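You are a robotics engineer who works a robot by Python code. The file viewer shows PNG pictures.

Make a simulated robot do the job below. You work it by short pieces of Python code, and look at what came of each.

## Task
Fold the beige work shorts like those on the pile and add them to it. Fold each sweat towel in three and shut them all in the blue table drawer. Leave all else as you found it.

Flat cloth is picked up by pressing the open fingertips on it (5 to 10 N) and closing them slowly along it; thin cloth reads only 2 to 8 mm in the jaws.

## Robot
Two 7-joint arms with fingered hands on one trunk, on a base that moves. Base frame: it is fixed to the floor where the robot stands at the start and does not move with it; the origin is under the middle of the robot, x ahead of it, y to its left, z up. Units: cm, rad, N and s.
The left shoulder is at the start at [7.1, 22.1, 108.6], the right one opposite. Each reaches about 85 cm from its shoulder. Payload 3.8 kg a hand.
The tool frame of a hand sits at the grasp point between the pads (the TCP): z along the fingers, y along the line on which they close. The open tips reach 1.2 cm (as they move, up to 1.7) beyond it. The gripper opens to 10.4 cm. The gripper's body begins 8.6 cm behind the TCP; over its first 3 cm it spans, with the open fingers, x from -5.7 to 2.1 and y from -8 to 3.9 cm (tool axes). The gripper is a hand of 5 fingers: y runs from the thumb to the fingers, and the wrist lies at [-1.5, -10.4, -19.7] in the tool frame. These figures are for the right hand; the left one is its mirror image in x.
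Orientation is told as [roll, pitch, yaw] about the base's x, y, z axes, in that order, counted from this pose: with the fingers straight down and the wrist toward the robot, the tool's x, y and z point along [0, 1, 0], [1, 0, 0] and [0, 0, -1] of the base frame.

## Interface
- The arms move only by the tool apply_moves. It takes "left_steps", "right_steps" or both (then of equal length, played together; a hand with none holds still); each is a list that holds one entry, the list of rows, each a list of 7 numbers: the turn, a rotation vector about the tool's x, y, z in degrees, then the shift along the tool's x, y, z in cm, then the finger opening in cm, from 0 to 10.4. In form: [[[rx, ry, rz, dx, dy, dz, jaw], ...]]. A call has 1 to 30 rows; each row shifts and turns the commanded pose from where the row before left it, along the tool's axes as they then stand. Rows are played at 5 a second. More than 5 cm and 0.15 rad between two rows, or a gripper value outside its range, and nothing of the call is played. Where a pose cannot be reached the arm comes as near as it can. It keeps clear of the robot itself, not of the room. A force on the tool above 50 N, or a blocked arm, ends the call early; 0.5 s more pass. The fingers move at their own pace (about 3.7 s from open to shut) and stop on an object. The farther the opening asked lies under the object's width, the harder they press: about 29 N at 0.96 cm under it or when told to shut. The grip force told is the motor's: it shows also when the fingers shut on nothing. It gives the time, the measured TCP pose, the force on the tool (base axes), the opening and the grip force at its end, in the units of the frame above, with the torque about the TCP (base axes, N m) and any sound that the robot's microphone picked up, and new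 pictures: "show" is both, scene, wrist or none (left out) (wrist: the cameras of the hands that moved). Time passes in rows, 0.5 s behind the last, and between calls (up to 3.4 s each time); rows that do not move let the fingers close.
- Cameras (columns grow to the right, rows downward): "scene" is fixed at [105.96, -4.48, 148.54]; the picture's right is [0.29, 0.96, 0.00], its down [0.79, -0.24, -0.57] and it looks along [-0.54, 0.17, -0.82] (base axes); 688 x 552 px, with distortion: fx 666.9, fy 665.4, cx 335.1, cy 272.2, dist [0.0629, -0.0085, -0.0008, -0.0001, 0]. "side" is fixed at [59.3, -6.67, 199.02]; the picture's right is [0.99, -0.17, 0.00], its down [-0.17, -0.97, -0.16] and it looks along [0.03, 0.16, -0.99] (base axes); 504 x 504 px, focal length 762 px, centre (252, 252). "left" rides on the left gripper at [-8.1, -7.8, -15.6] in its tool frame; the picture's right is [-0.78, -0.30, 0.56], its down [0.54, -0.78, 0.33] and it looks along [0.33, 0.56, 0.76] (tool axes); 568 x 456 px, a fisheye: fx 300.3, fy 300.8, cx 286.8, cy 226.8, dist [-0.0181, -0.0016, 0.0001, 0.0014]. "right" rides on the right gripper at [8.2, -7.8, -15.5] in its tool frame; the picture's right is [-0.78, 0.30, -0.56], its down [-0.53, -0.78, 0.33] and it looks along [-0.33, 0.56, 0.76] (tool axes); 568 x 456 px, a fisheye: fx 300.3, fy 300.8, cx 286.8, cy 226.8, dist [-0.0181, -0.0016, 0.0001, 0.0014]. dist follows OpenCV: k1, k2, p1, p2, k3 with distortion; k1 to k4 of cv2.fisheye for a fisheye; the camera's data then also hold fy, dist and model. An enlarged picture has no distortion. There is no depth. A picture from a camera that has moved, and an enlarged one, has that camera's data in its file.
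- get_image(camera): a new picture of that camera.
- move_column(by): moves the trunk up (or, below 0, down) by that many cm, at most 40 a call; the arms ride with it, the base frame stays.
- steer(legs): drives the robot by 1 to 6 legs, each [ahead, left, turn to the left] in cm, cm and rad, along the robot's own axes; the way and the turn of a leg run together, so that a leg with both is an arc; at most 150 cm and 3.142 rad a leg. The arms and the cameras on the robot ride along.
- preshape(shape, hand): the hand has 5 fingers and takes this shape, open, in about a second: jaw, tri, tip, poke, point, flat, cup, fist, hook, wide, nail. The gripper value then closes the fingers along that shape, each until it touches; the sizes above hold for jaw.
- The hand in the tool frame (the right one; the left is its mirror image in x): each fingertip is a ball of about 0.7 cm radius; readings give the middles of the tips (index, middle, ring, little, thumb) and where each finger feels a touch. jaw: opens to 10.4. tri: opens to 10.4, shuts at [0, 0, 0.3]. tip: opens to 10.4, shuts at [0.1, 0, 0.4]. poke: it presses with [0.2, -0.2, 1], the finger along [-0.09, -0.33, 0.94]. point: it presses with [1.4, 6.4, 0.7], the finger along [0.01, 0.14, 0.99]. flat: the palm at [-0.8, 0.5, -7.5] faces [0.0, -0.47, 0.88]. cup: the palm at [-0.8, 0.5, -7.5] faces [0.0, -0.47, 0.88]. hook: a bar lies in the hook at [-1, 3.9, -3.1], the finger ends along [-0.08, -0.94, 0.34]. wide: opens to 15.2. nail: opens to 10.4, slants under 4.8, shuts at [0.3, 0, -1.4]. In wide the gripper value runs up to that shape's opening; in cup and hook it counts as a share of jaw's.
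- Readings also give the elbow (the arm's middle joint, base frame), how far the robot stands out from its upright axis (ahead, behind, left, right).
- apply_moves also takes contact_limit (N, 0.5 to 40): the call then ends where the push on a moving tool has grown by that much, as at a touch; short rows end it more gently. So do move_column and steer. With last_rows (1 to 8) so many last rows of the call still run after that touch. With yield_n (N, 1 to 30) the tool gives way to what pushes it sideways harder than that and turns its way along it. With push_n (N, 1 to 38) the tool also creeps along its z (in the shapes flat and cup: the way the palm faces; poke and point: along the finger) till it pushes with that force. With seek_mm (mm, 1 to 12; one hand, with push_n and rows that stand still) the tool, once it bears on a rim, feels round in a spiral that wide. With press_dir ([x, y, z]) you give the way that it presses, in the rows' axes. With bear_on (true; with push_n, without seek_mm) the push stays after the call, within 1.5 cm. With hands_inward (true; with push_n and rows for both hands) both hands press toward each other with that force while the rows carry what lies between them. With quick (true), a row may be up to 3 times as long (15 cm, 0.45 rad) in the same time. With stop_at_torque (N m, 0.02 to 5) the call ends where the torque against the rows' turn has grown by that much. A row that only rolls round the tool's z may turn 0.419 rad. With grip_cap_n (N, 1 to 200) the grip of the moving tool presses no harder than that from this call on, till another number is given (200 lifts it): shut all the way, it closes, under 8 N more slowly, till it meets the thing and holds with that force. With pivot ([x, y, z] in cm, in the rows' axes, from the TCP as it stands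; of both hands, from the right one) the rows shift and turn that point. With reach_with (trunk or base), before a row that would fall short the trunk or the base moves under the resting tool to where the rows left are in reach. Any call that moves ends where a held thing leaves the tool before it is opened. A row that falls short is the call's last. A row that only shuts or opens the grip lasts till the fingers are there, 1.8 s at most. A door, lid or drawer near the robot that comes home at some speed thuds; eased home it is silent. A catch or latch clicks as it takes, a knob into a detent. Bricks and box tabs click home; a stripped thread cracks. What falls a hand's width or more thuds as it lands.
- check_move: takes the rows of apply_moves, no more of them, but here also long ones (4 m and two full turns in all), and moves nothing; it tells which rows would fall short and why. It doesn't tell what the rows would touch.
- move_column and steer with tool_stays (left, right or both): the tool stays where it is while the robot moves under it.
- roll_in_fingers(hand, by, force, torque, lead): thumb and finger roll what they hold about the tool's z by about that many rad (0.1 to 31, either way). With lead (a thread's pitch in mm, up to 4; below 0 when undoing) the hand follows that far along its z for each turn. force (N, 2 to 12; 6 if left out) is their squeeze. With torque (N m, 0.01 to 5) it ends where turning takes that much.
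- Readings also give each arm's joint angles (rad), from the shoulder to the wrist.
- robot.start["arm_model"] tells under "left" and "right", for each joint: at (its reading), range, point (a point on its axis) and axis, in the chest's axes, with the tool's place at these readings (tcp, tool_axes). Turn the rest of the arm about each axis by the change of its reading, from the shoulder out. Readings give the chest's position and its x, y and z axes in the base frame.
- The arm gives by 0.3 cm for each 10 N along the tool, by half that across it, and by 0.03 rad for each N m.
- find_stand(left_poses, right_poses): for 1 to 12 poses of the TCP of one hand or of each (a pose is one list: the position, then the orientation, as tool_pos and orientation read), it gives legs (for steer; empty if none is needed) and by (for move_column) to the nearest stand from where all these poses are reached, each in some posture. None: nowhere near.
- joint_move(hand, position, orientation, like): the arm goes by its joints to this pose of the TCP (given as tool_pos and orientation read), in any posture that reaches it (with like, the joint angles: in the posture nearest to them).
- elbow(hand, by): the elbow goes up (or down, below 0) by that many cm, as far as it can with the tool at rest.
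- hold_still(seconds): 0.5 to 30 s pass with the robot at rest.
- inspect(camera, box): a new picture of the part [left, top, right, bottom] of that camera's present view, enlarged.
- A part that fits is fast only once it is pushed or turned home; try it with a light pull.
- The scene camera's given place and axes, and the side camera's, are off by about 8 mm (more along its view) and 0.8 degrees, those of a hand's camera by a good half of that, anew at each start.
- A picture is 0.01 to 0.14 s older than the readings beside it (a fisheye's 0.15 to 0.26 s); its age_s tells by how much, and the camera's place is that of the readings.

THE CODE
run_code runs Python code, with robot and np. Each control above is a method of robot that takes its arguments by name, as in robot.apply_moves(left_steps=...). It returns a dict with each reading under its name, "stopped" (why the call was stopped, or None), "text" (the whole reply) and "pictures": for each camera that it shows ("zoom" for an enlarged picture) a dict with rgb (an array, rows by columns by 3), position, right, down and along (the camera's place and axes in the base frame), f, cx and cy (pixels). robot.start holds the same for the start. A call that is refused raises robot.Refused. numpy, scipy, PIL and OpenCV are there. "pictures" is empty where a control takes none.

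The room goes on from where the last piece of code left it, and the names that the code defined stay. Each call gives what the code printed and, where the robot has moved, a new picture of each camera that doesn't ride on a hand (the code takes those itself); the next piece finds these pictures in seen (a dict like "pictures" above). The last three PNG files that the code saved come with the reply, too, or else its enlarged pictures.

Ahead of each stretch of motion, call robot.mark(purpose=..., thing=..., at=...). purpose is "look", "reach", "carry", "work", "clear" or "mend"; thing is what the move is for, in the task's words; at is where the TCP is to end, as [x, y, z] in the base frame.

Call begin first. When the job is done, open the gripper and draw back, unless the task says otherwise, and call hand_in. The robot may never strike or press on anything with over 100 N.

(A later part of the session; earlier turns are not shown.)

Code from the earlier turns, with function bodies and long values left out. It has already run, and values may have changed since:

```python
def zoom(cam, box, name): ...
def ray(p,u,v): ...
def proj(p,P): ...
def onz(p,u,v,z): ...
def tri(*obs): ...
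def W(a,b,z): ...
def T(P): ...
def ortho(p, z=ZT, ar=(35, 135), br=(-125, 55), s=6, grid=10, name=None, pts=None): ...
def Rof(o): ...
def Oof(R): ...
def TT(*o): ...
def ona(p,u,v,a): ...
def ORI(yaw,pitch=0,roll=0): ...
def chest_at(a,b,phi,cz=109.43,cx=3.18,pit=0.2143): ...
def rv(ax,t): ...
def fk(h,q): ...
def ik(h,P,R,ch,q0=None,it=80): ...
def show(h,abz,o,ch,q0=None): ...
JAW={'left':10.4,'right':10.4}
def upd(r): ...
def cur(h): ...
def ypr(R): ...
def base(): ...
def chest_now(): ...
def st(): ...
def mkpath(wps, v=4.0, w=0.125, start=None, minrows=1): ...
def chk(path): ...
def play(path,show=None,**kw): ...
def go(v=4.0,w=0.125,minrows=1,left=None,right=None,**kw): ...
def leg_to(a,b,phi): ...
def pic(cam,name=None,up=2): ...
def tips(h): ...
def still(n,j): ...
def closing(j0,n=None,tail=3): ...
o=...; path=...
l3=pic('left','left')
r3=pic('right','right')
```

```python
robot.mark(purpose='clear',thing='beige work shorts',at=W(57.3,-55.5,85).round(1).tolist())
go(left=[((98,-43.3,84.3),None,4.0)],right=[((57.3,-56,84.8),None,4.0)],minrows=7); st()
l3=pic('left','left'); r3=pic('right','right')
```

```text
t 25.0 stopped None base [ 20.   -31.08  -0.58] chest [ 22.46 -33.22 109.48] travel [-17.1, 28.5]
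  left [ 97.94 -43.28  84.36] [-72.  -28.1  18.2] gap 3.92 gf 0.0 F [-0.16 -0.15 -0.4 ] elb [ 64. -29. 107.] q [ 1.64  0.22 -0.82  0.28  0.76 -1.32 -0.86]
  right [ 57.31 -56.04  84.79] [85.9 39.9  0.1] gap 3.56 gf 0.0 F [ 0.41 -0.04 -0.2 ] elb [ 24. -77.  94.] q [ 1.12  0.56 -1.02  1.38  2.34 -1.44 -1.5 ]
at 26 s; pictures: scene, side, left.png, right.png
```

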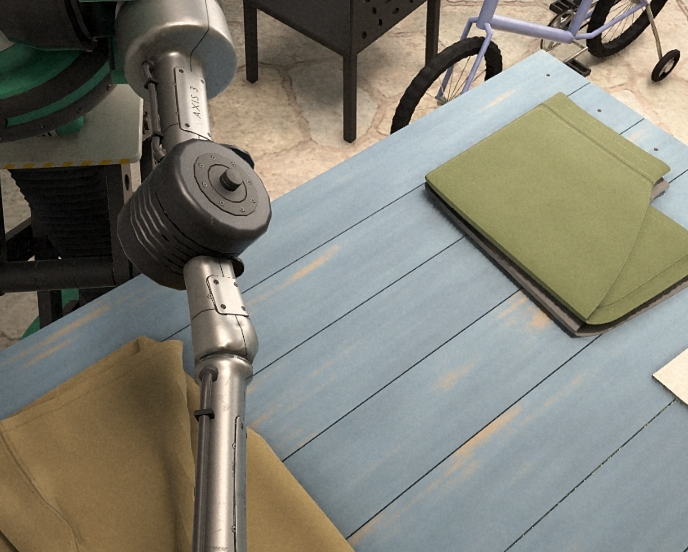

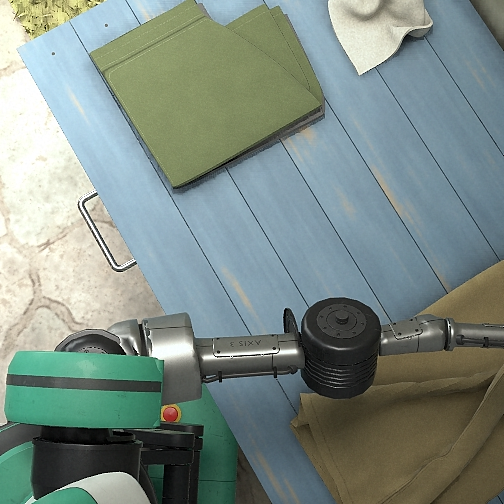

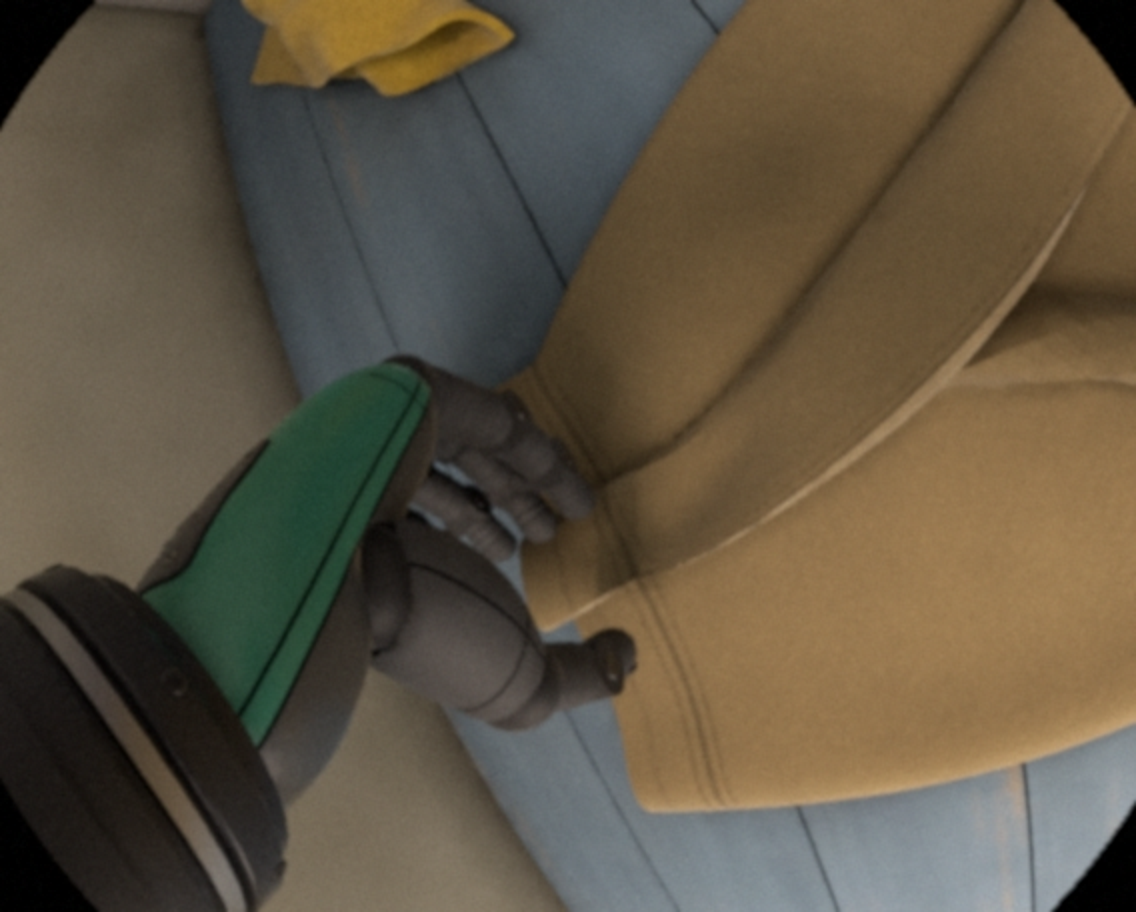

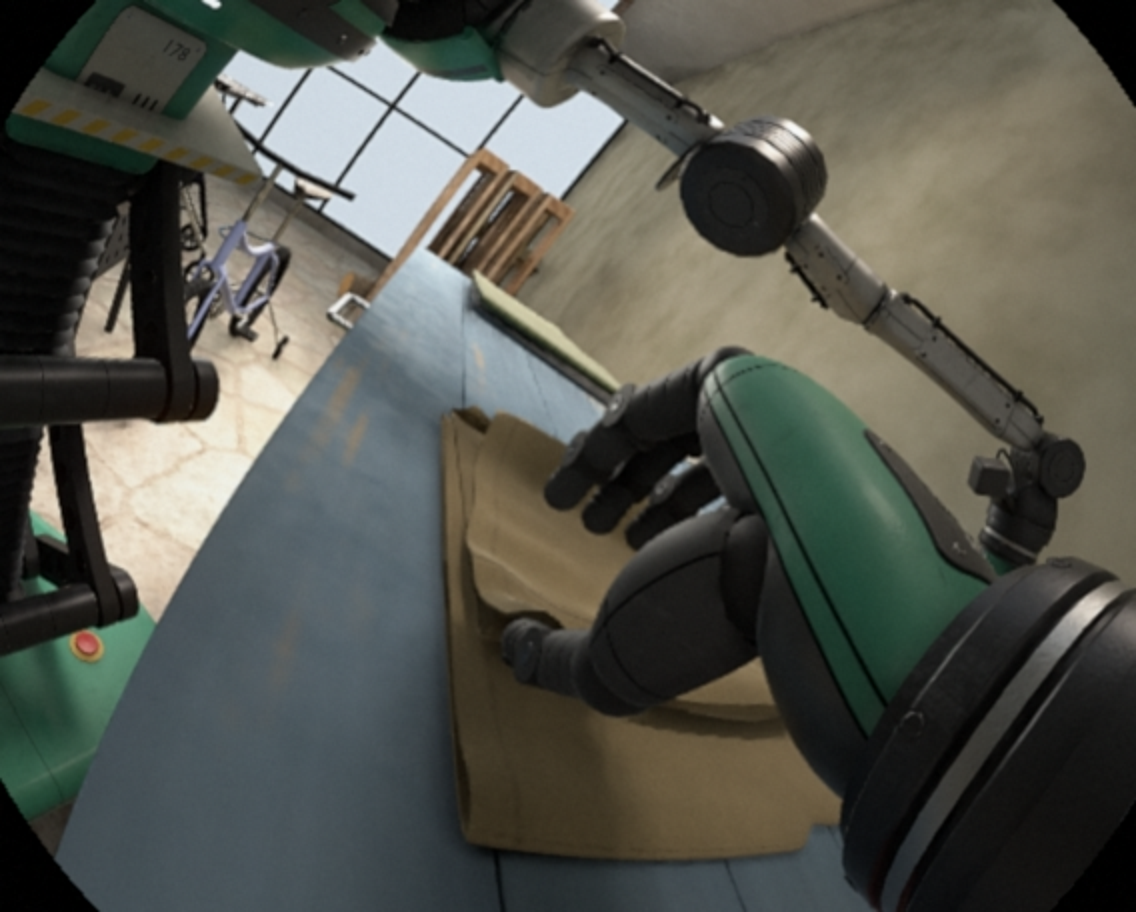

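```python
za=zoom('left',[230,190,390,350],'z1'); zb=zoom('right',[205,190,400,385],'z2'); zc=zoom('side',[280,330,504,504],'z3')
print(tips('left'),tips('right'))
```

```text
[array([ 98.21, -45.39,  82.61]), array([ 99.77, -45.2 ,  83.09]), array([101.32, -45.07,  83.76]), array([102.55, -45.72,  85.12]), array([ 97.23, -40.79,  85.47])] [array([ 56.93, -53.61,  86.17]), array([ 58.53, -53.82,  86.18]), array([ 60.22, -54.12,  86.57]), array([ 61.72, -54.78,  87.63]), array([ 57.21, -57.78,  82.73])]
at 26 s; pictures: z1.png, z2.png, z3.png
```

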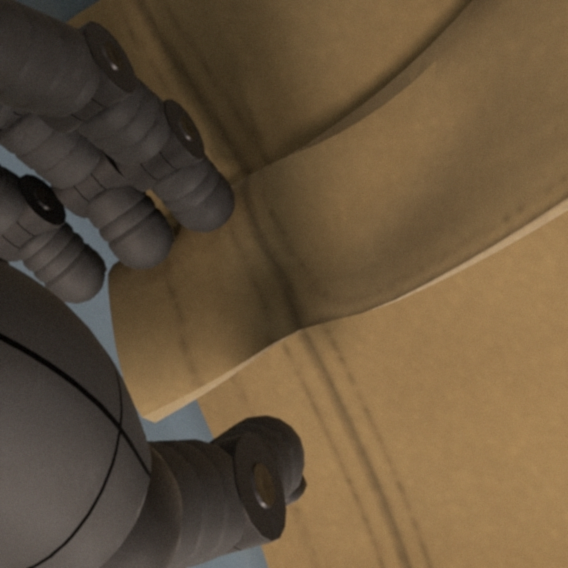

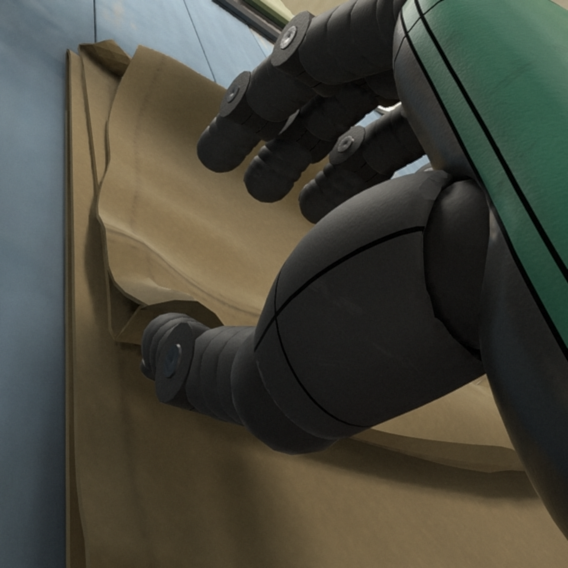

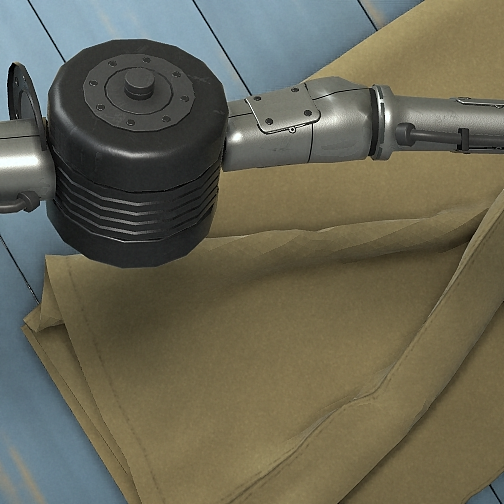

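```python
zd=zoom('scene',[0,380,170,552],'z1')
for z in (81.5,82,82.5,83,83.5):
    print(z,'waist corner',T(onz(za,150,420,z)),'band',T(onz(za,300,328,z)),'fold',T(onz(za,245,178,z)),'| hem seam',T(onz(zb,100,215,z)),T(onz(zb,225,305,z)), 'side',T(onz(zc,250,490,z)),T(onz(zc,372,398,z)))
ortho(l3,82,ar=(60,110),br=(-70,-25),s=14,grid=5,name='o1',pts=tips('left'))
ortho(r3,82,ar=(45,85),br=(-70,-25),s=14,grid=5,name='o2',pts=tips('right'))
```

```text
81.5 waist corner [103.5  -40.34  81.5 ] band [ 98.08 -41.56  81.5 ] fold [ 97.74 -45.06  81.5 ] | hem seam [ 55.53 -52.36  81.5 ] [ 60.02 -53.68  81.5 ] side [ 62.45 -52.35  81.5 ] [ 72.58 -51.38  81.5 ]
82 waist corner [102.99 -40.51  82.  ] band [ 97.73 -41.69  82.  ] fold [ 97.4  -45.09  82.  ] | hem seam [ 55.16 -53.3   82.  ] [ 59.42 -54.56  82.  ] side [ 62.41 -52.24  82.  ] [ 72.5  -51.28  82.  ]
82.5 waist corner [102.47 -40.67  82.5 ] band [ 97.37 -41.82  82.5 ] fold [ 97.05 -45.12  82.5 ] | hem seam [ 54.79 -54.25  82.5 ] [ 58.83 -55.44  82.5 ] side [ 62.38 -52.14  82.5 ] [ 72.42 -51.17  82.5 ]
83 waist corner [101.96 -40.84  83.  ] band [ 97.01 -41.96  83.  ] fold [ 96.7  -45.15  83.  ] | hem seam [ 54.42 -55.19  83.  ] [ 58.23 -56.31  83.  ] side [ 62.34 -52.03  83.  ] [ 72.34 -51.07  83.  ]
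83.5 waist corner [101.45 -41.01  83.5 ] band [ 96.65 -42.09  83.5 ] fold [ 96.35 -45.19  83.5 ] | hem seam [ 54.04 -56.14  83.5 ] [ 57.64 -57.19  83.5 ] side [ 62.3  -51.92  83.5 ] [ 72.26 -50.97  83.5 ]
at 26 s; pictures: z1.png, o1.png, o2.png
```

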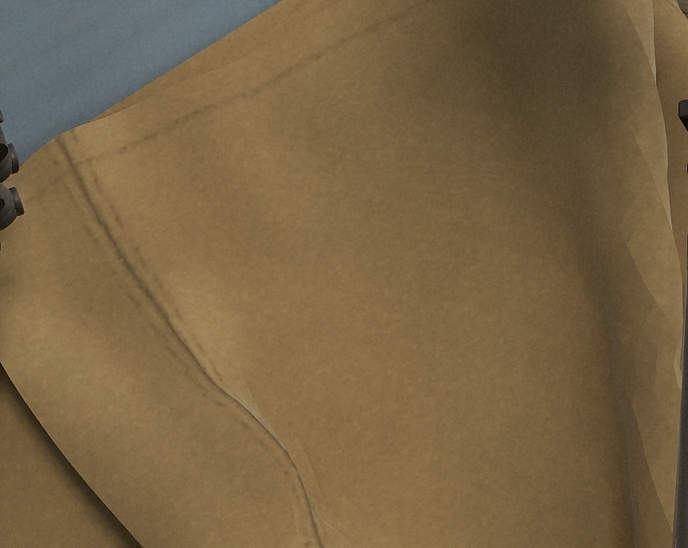

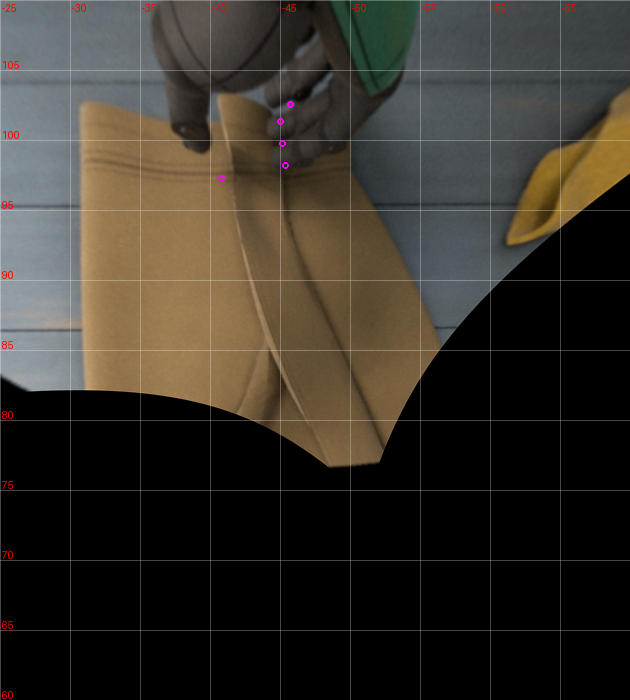

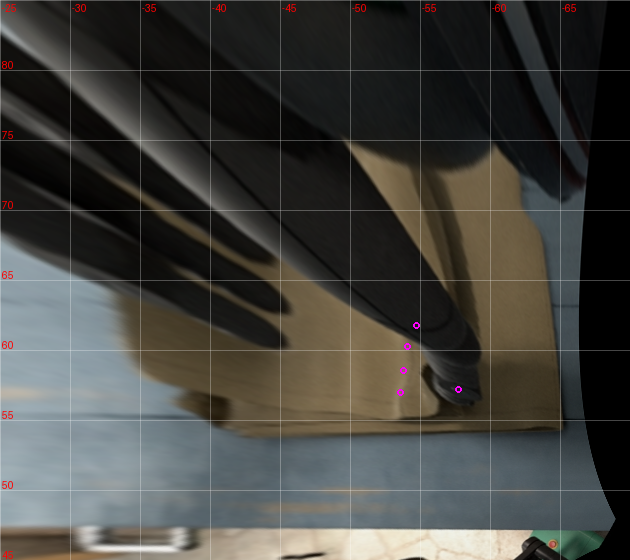

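```python
print(TT((zd,63,135),(zb,100,215)), TT((zd,298,468),(zc,372,398)),[T(onz(zd,*uv,81.6)) for uv in [(63,135),(110,240),(0,365)]])
path=mkpath({'left':[((99.2,-42.4,84.5),(-76,-8,14),5),((100,-42.5,82.6),(-79,8,10),5)],
             'right':[((57.6,-54.3,85.8),(88,17,0),4),((58,-52.4,83.3),(90,0,0),4)]},v=2.0)
n,t=chk(path); print(n,t)
if t.startswith('every'):
    robot.mark(purpose='mend',thing='side seam of the beige work shorts',at=W(58,-52.4,82).round(1).tolist())
    play(path); st()
    za=zoom('left',[230,190,390,350],'z1'); zb=zoom('right',[205,200,380,375],'z2')
```

```text
(array([ 55.34, -52.45,  81.65]), [0.16, 0.16]) (array([ 71.74, -50.18,  86.7 ]), [0.11, 0.11]) [array([ 55.15, -52.39,  81.6 ]), array([ 59.46, -52.55,  81.6 ]), array([ 61.18, -56.8 ,  81.6 ])]
6 every row is in reach
left fingertips at the last pose, as now bent (base frame): [[109.5, -7.8, 82.5], [110.9, -6.9, 82.8], [112.3, -6.0, 83.4], [113.3, -5.5, 84.9], [107.2, -2.9, 81.9]]
right fingertips at the last pose, as now bent (base frame): [[71.0, -26.7, 83.0], [72.6, -26.1, 83.0], [74.2, -25.4, 83.4], [75.5, -24.7, 84.6], [73.5, -31.6, 83.0]]
t 27.3 stopped None base [ 20.   -31.08  -0.58] chest [ 22.43 -33.24 109.5 ] travel [-17.1, 28.5]
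  left [100.01 -42.53  82.6 ] [-78.8   8.2   9.9] gap 4.89 gf 0.1 F [ 0.27 -0.42 -0.2 ] elb [ 65. -18.  98.] q [ 1.25  0.54 -0.41  0.75  1.21 -1.14 -1.07]
  right [ 58.04 -52.43  83.38] [90.   0.1 -0.4] gap 3.59 gf 0.1 F [ 0.02 -0.22 -0.1 ] elb [ 30. -77. 100.] q [ 1.43  0.46 -1.3   1.63  1.82 -1.36 -1.07]
at 27 s; pictures: scene, side, z1.png, z2.png
```

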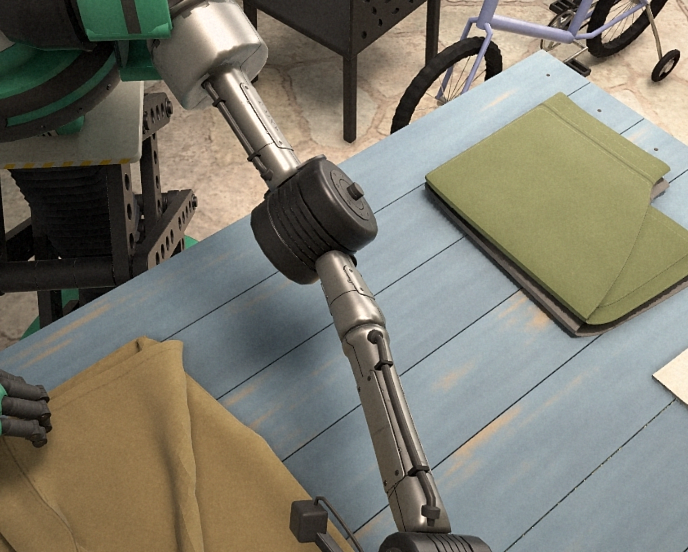

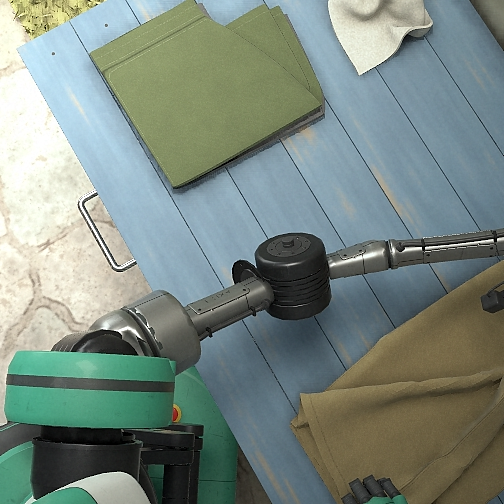

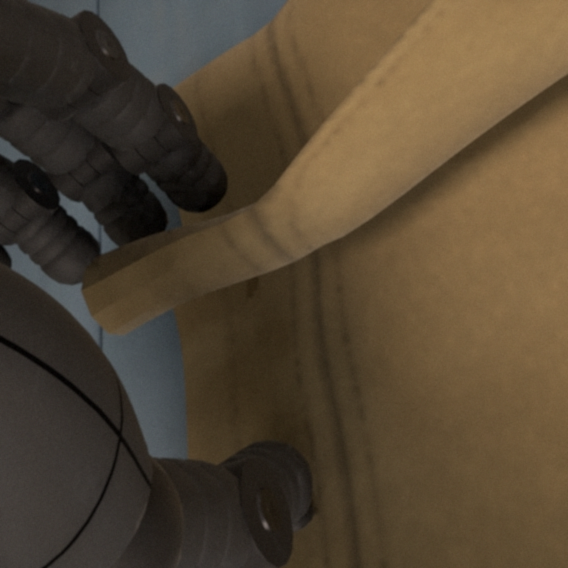

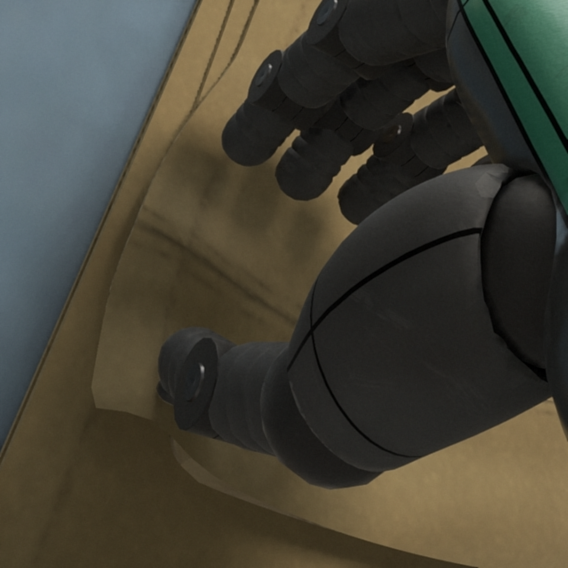

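```python
go(left=[((99.6,-44.0,83.2),(-79,3,10),2),((99.5,-44.7,83.8),(-79,0,10),0),(None,None,0)],right=[((58,-52.4,82.6),None,4),((58,-52.4,82.2),None,4),(None,None,4)],minrows=11)
r=upd(robot.apply_moves(right_steps=[still(3,4)+closing(4)],push_n=4)); JAW['right']=0; st()
za=zoom('left',[230,190,390,350],'z1'); zb=zoom('right',[205,200,380,375],'z2')
```

```text
t 35.2 stopped None base [ 20.   -31.08  -0.58] chest [ 22.45 -33.19 109.5 ] travel [-17.1, 28.5]
  left [ 99.49 -44.67  83.78] [-79.2  -0.2  10.1] gap 0.43 gf 29.0 F [-0.29 -0.21 -1.  ] elb [ 66. -21. 101.] q [ 1.4   0.45 -0.52  0.62  1.08 -1.2  -1.01]
  right [ 58.06 -52.26  81.76] [90.   0.3 -0.4] gap 0.54 gf 29.1 F [ 1.01 -0.16  5.1 ] elb [ 30. -77.  99.] q [ 1.4   0.46 -1.31  1.62  1.8  -1.34 -1.09]
at 35 s; pictures: scene, side, z1.png, z2.png
```

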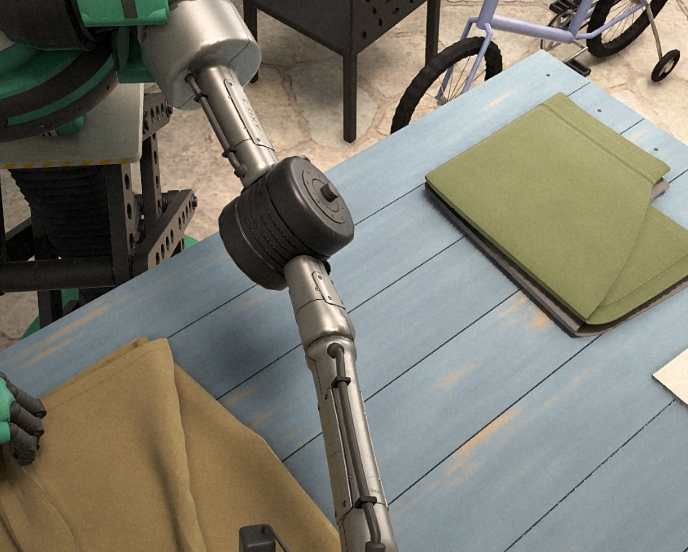

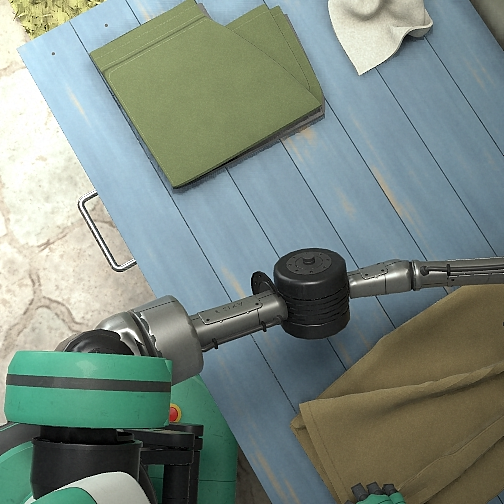

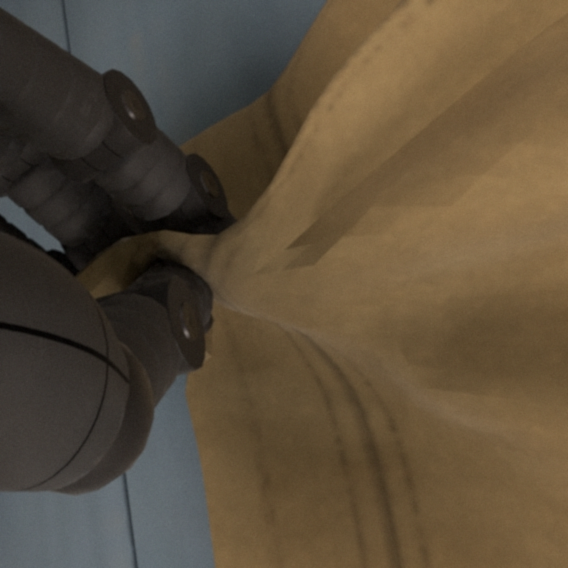

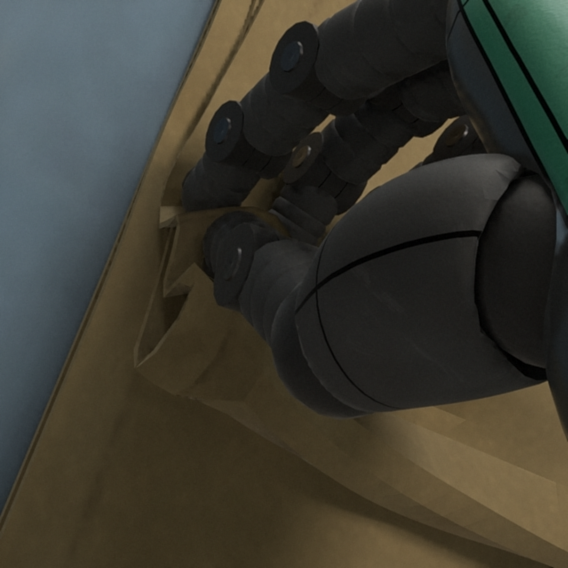

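```python
for o in [(-72,-15,20),(-72,-8,18),(-70,0,18)]:
    path=mkpath({'left':[((99.5,-45.3,85),(-77,o[1]/3,13),0),((99.5,-46.3,85.3),(-75,o[1]/1.5,16),0),((99.4,-47.5,83.6),o,0)],
             'right':[((57.8,-53.8,86),(90,8,0),0),((57.5,-58,87.5),(89,20,0),0),((57.3,-61.2,84),(88,32,0),0)]},v=2.0)
    n,t=chk(path)
    if t.startswith('every'): break
print(o,n,t[:80])
if t.startswith('every'):
    robot.mark(purpose='work',thing='beige work shorts',at=W(57.3,-61.2,84).round(1).tolist())
    play(path); st()
    l3=pic('left','left'); r3=pic('right','right')
```

```text
(-72, -15, 20) 7 every row is in reach
left fingertips at the last pose, as now bent (base frame)
t 37.3 stopped None base [ 20.01 -31.08  -0.58] chest [ 22.48 -33.22 109.48] travel [-17.1, 28.5]
  left [ 99.42 -47.58  83.57] [-72.  -14.6  19.9] gap 0.43 gf 29.3 F [-0.48 -1.   -0.8 ] elb [ 65. -26. 103.] q [ 1.52  0.3  -0.73  0.51  0.8  -1.18 -0.78]
  right [ 57.23 -61.26  83.86] [87.6 31.8  0.4] gap 0.11 gf 29.3 F [ 2.01  0.54 -0.1 ] elb [ 25. -78.  96.] q [ 1.22  0.57 -1.05  1.27  2.27 -1.55 -1.54]
at 37 s; pictures: scene, side, left.png, right.png
```

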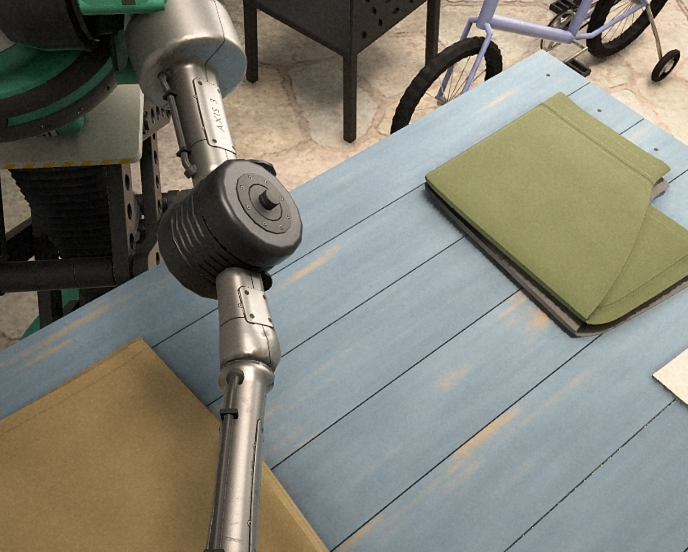

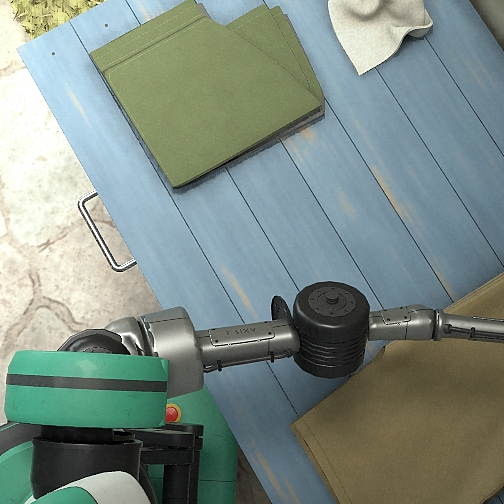

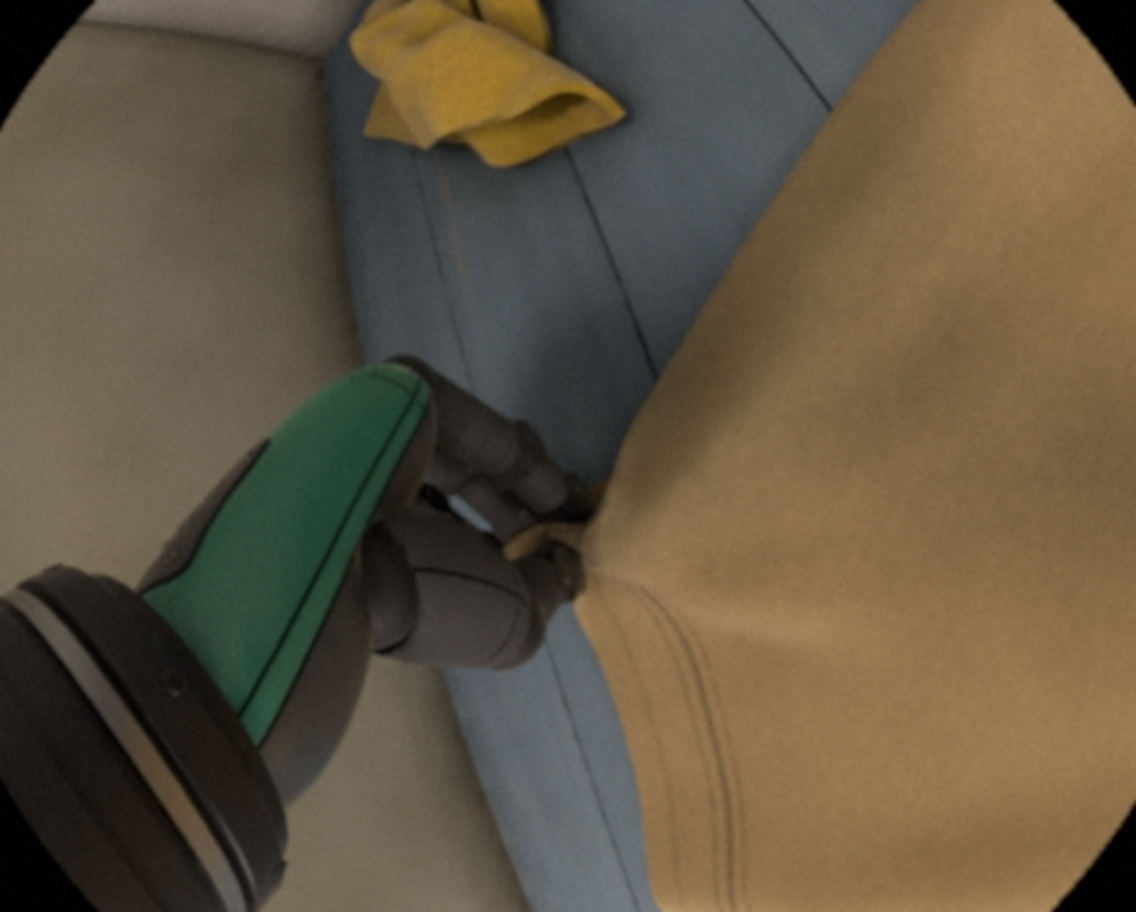

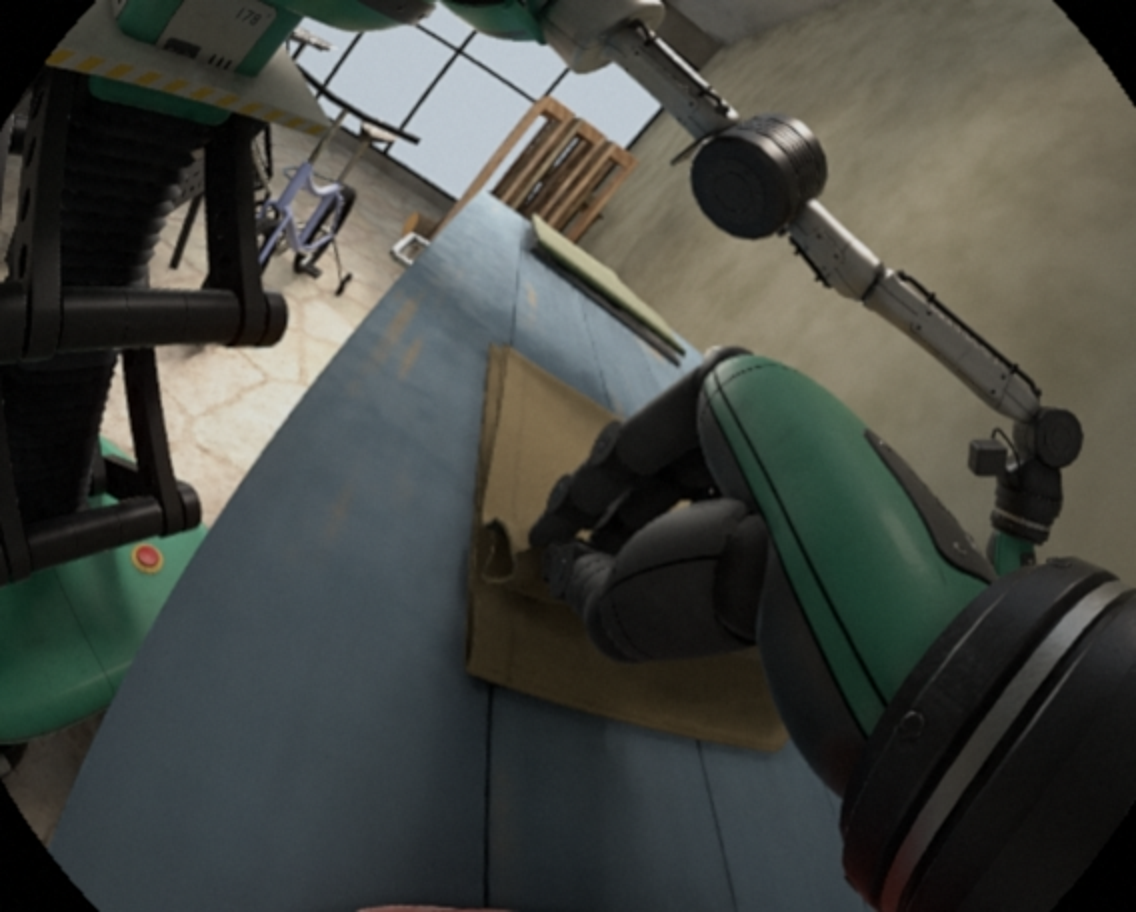

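```python
zb=zoom('right',[205,220,400,400],'z1')
ortho(l3,81.3,ar=(60,110),br=(-70,-25),s=14,grid=5,name='o1',pts=tips('left'))
ortho(seen['side'],81.0,ar=(45,105),br=(-70,-15),s=12,grid=5,name='o2')
```

```text
at 37 s; pictures: z1.png, o1.png, o2.png
```

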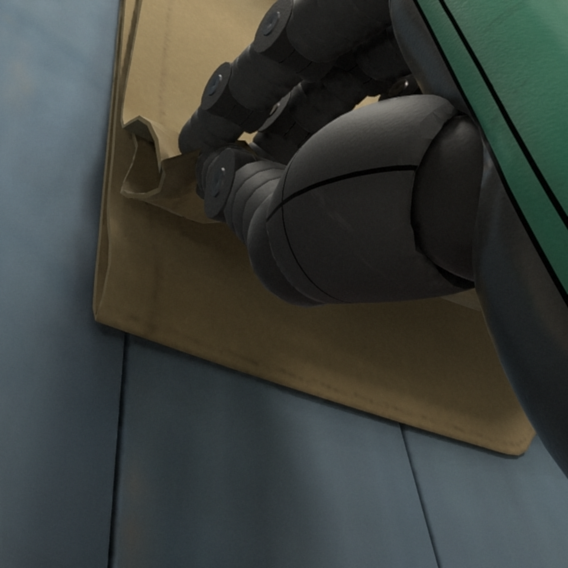

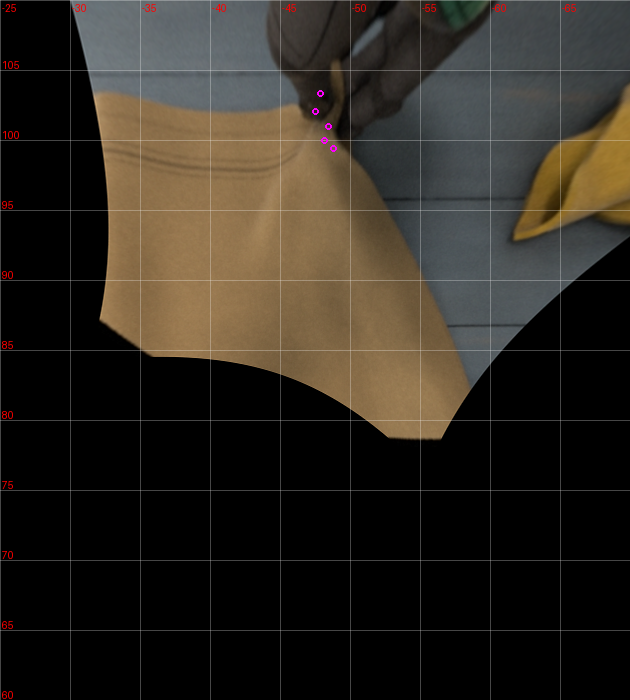

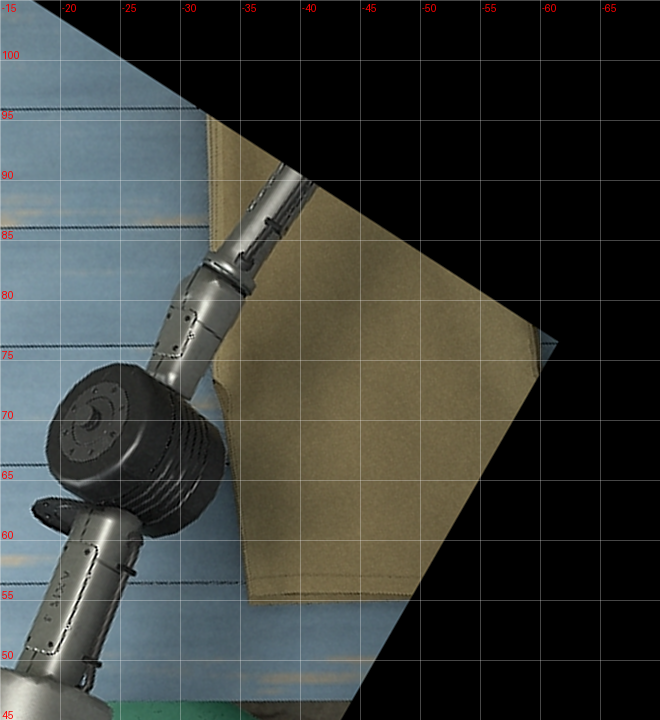

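```python
path1=mkpath({'left':[((99.4,-48.2,83.9),None,3.5)],'right':[((57.2,-62.6,84.4),None,3.5)]},minrows=6)
path=mkpath({'left':[((99.4,-48.2,83.9),None,3.0),((98.6,-48.8,87.5),(-68,-5,18),4.5),((86,-40,92),(-35,0,0),8),((76,-36.3,89),(-8,0,-6),10.4)],
             'right':[((57.2,-62.6,84.4),None,3.0),((57.3,-65,88),(85,30,0),4.5),((65,-61,93),(48,12,3),8),((76,-56.2,89),(8,0,6),10.4)]},v=[0.3,2,4,4])
n,t=chk(path); print(n,t)
ch=chest_now()
show('left',(76,-36.3,81.8),(-8,0,-6),ch); show('right',(76,-56.2,81.8),(8,0,6),ch)
```

```text
20 every row is in reach
left fingertips at the last pose, as now bent (base frame): [[85.3, -8.0, 88.7], [84.9, -6.2, 88.6], [83.9, -4.9, 88.9], [83.7, -3.1, 90.0], [84.4, -7.1, 89.4]]
right fingertips at the last pose, as now bent (base frame): [[91.2, -25.4, 88.7], [91.9, -27.1, 88.6], [92.4, -28.6, 88.7], [93.2, -30.0, 89.8], [90.9, -26.3, 89.1]]
left (76, -36.3, 81.8) (-8, 0, -6) err 0.00 [ 0.48  0.98 -0.37  2.23  0.51 -1.53  1.17] elbow [57. -1. 93.] wrist [ 66. -31. 101.] ext 32.7
right (76, -56.2, 81.8) (8, 0, 6) err 0.03 [ 1.24  0.12 -0.98  1.27  0.85 -1.17  0.21] elbow [ 35. -69.  95.] wrist [ 66. -61. 101.] ext 53.5
at 37 s; pictures: scene, side
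```

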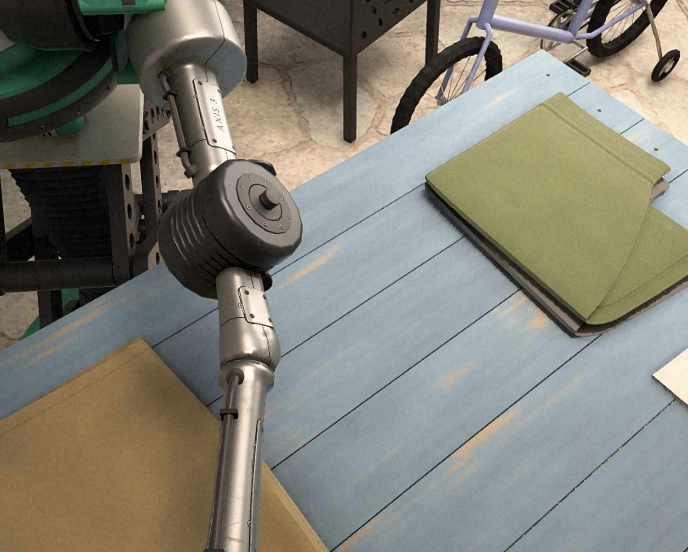

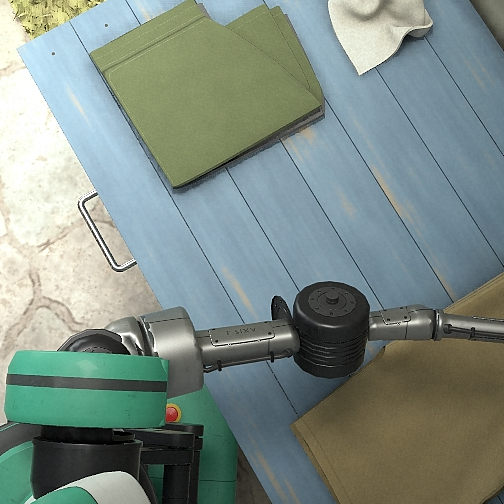

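```python
def sub(path,i,j): return {h:(r[i:j],p[i:j+1],R[i:j+1]) for h,(r,p,R) in path.items()}
robot.mark(purpose='clear',thing='beige work shorts',at=W(65,-61,93).round(1).tolist())
play(sub(path,0,13)); st()
l3=pic('left','left'); r3=pic('right','right')
```

```text
t 41.0 stopped None base [ 20.   -31.07  -0.58] chest [ 22.44 -33.18 109.52] travel [-17.1, 28.5]
  left [ 87.4  -40.71  91.98] [-38.8   0.1   1.5] gap 7.83 gf 0.2 F [ 0.15 -0.16  0.  ] elb [63. -9. 96.] q [ 1.04  0.8  -0.46  1.7   0.84 -1.5   0.31]
  right [ 63.91 -61.54  92.9 ] [52.3 13.5  3.1] gap 7.75 gf 0.1 F [ 0.31 -0.33 -0.1 ] elb [ 25. -80. 102.] q [ 1.48  0.66 -1.14  1.57  1.92 -1.14 -0.71]
at 41 s; pictures: scene, side, left.png, right.png
```

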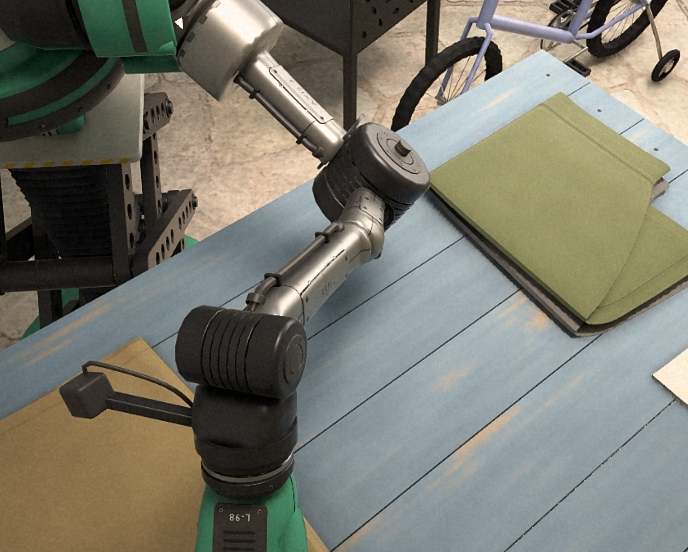

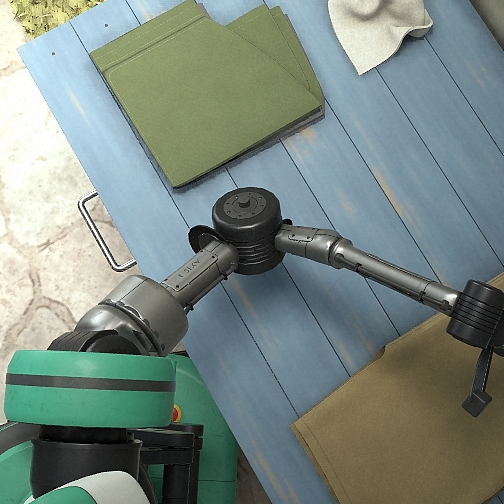

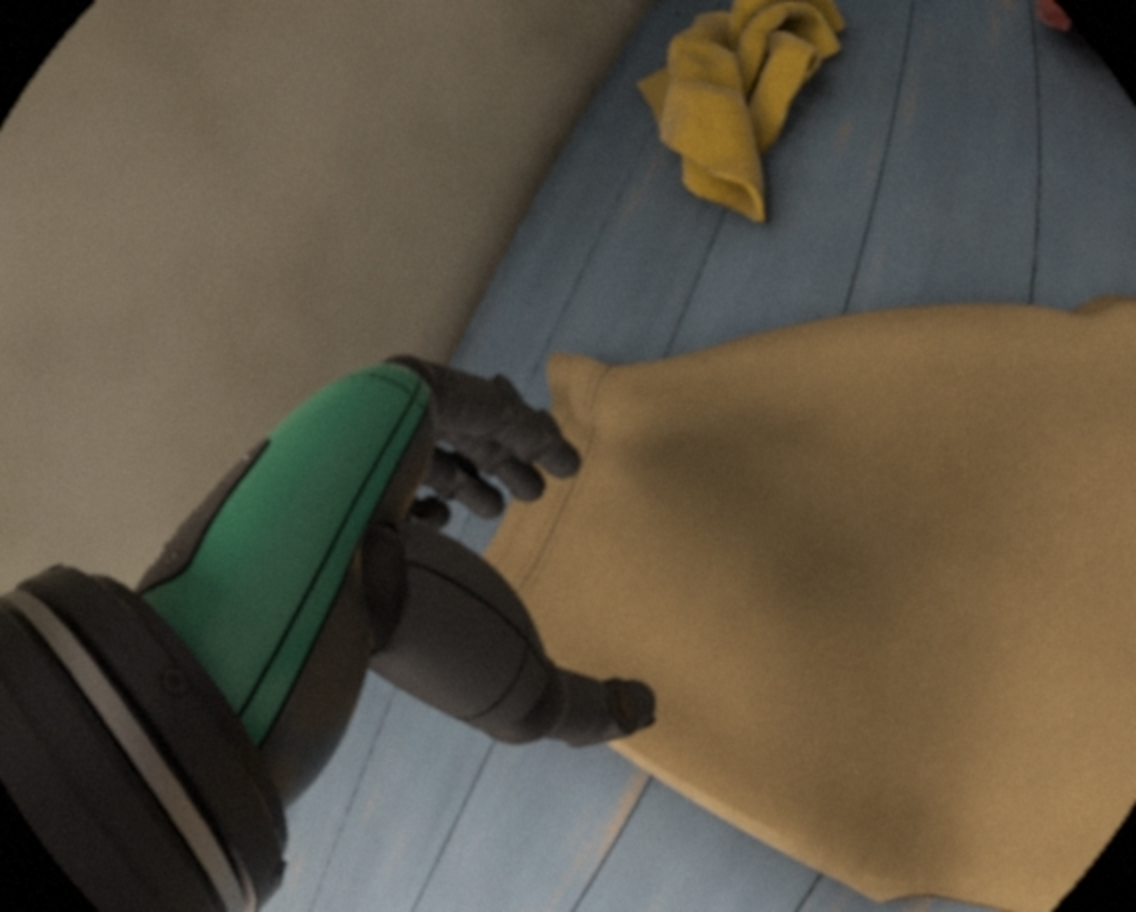

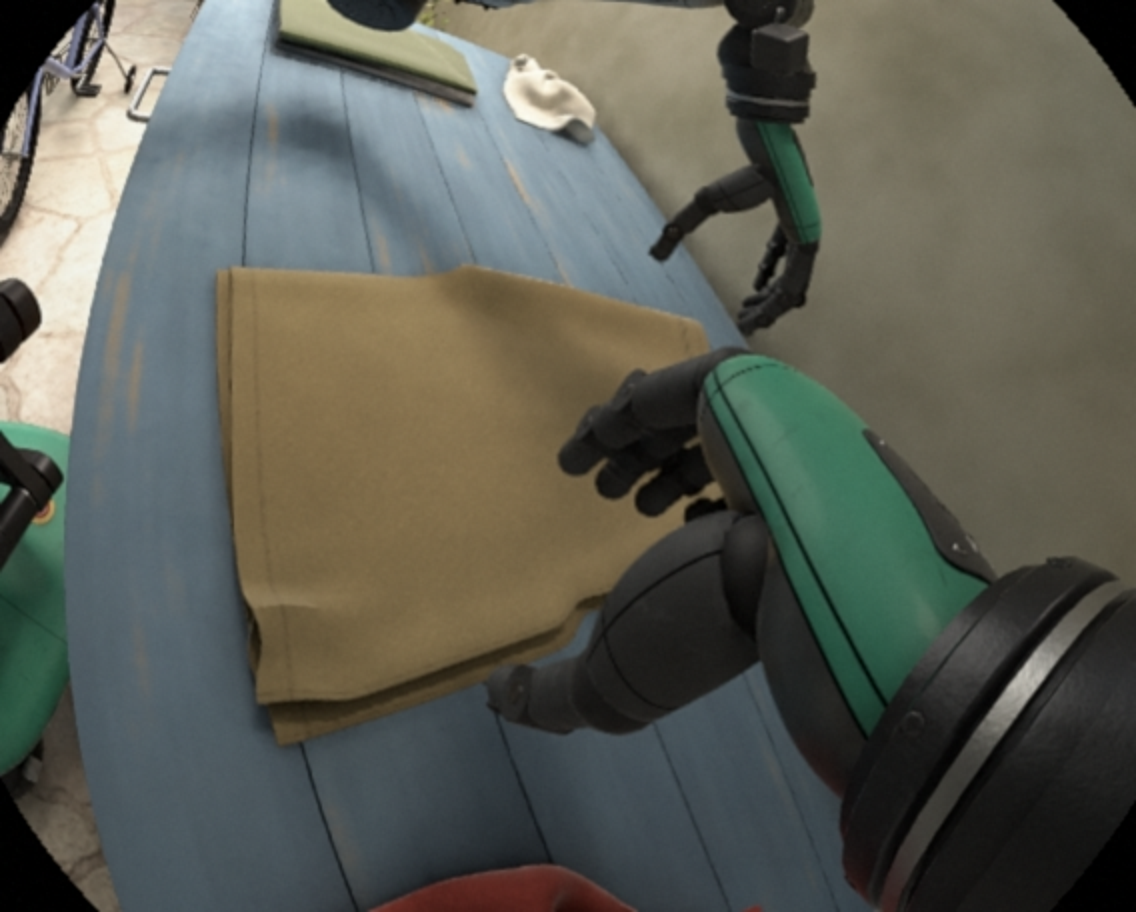

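```python
ortho(l3,81,ar=(60,110),br=(-70,-25),s=14,grid=5,name='o1')
ortho(r3,80.8,ar=(48,108),br=(-70,-25),s=12,grid=5,name='o2')
wz1=zoom('right',[240,15,310,85],'z1')
yz2=robot.inspect(camera='left',box=[305,0,435,120])['pictures']['zoom']
```

```text
at 41 s; pictures: o1.png, o2.png, z1.png
```

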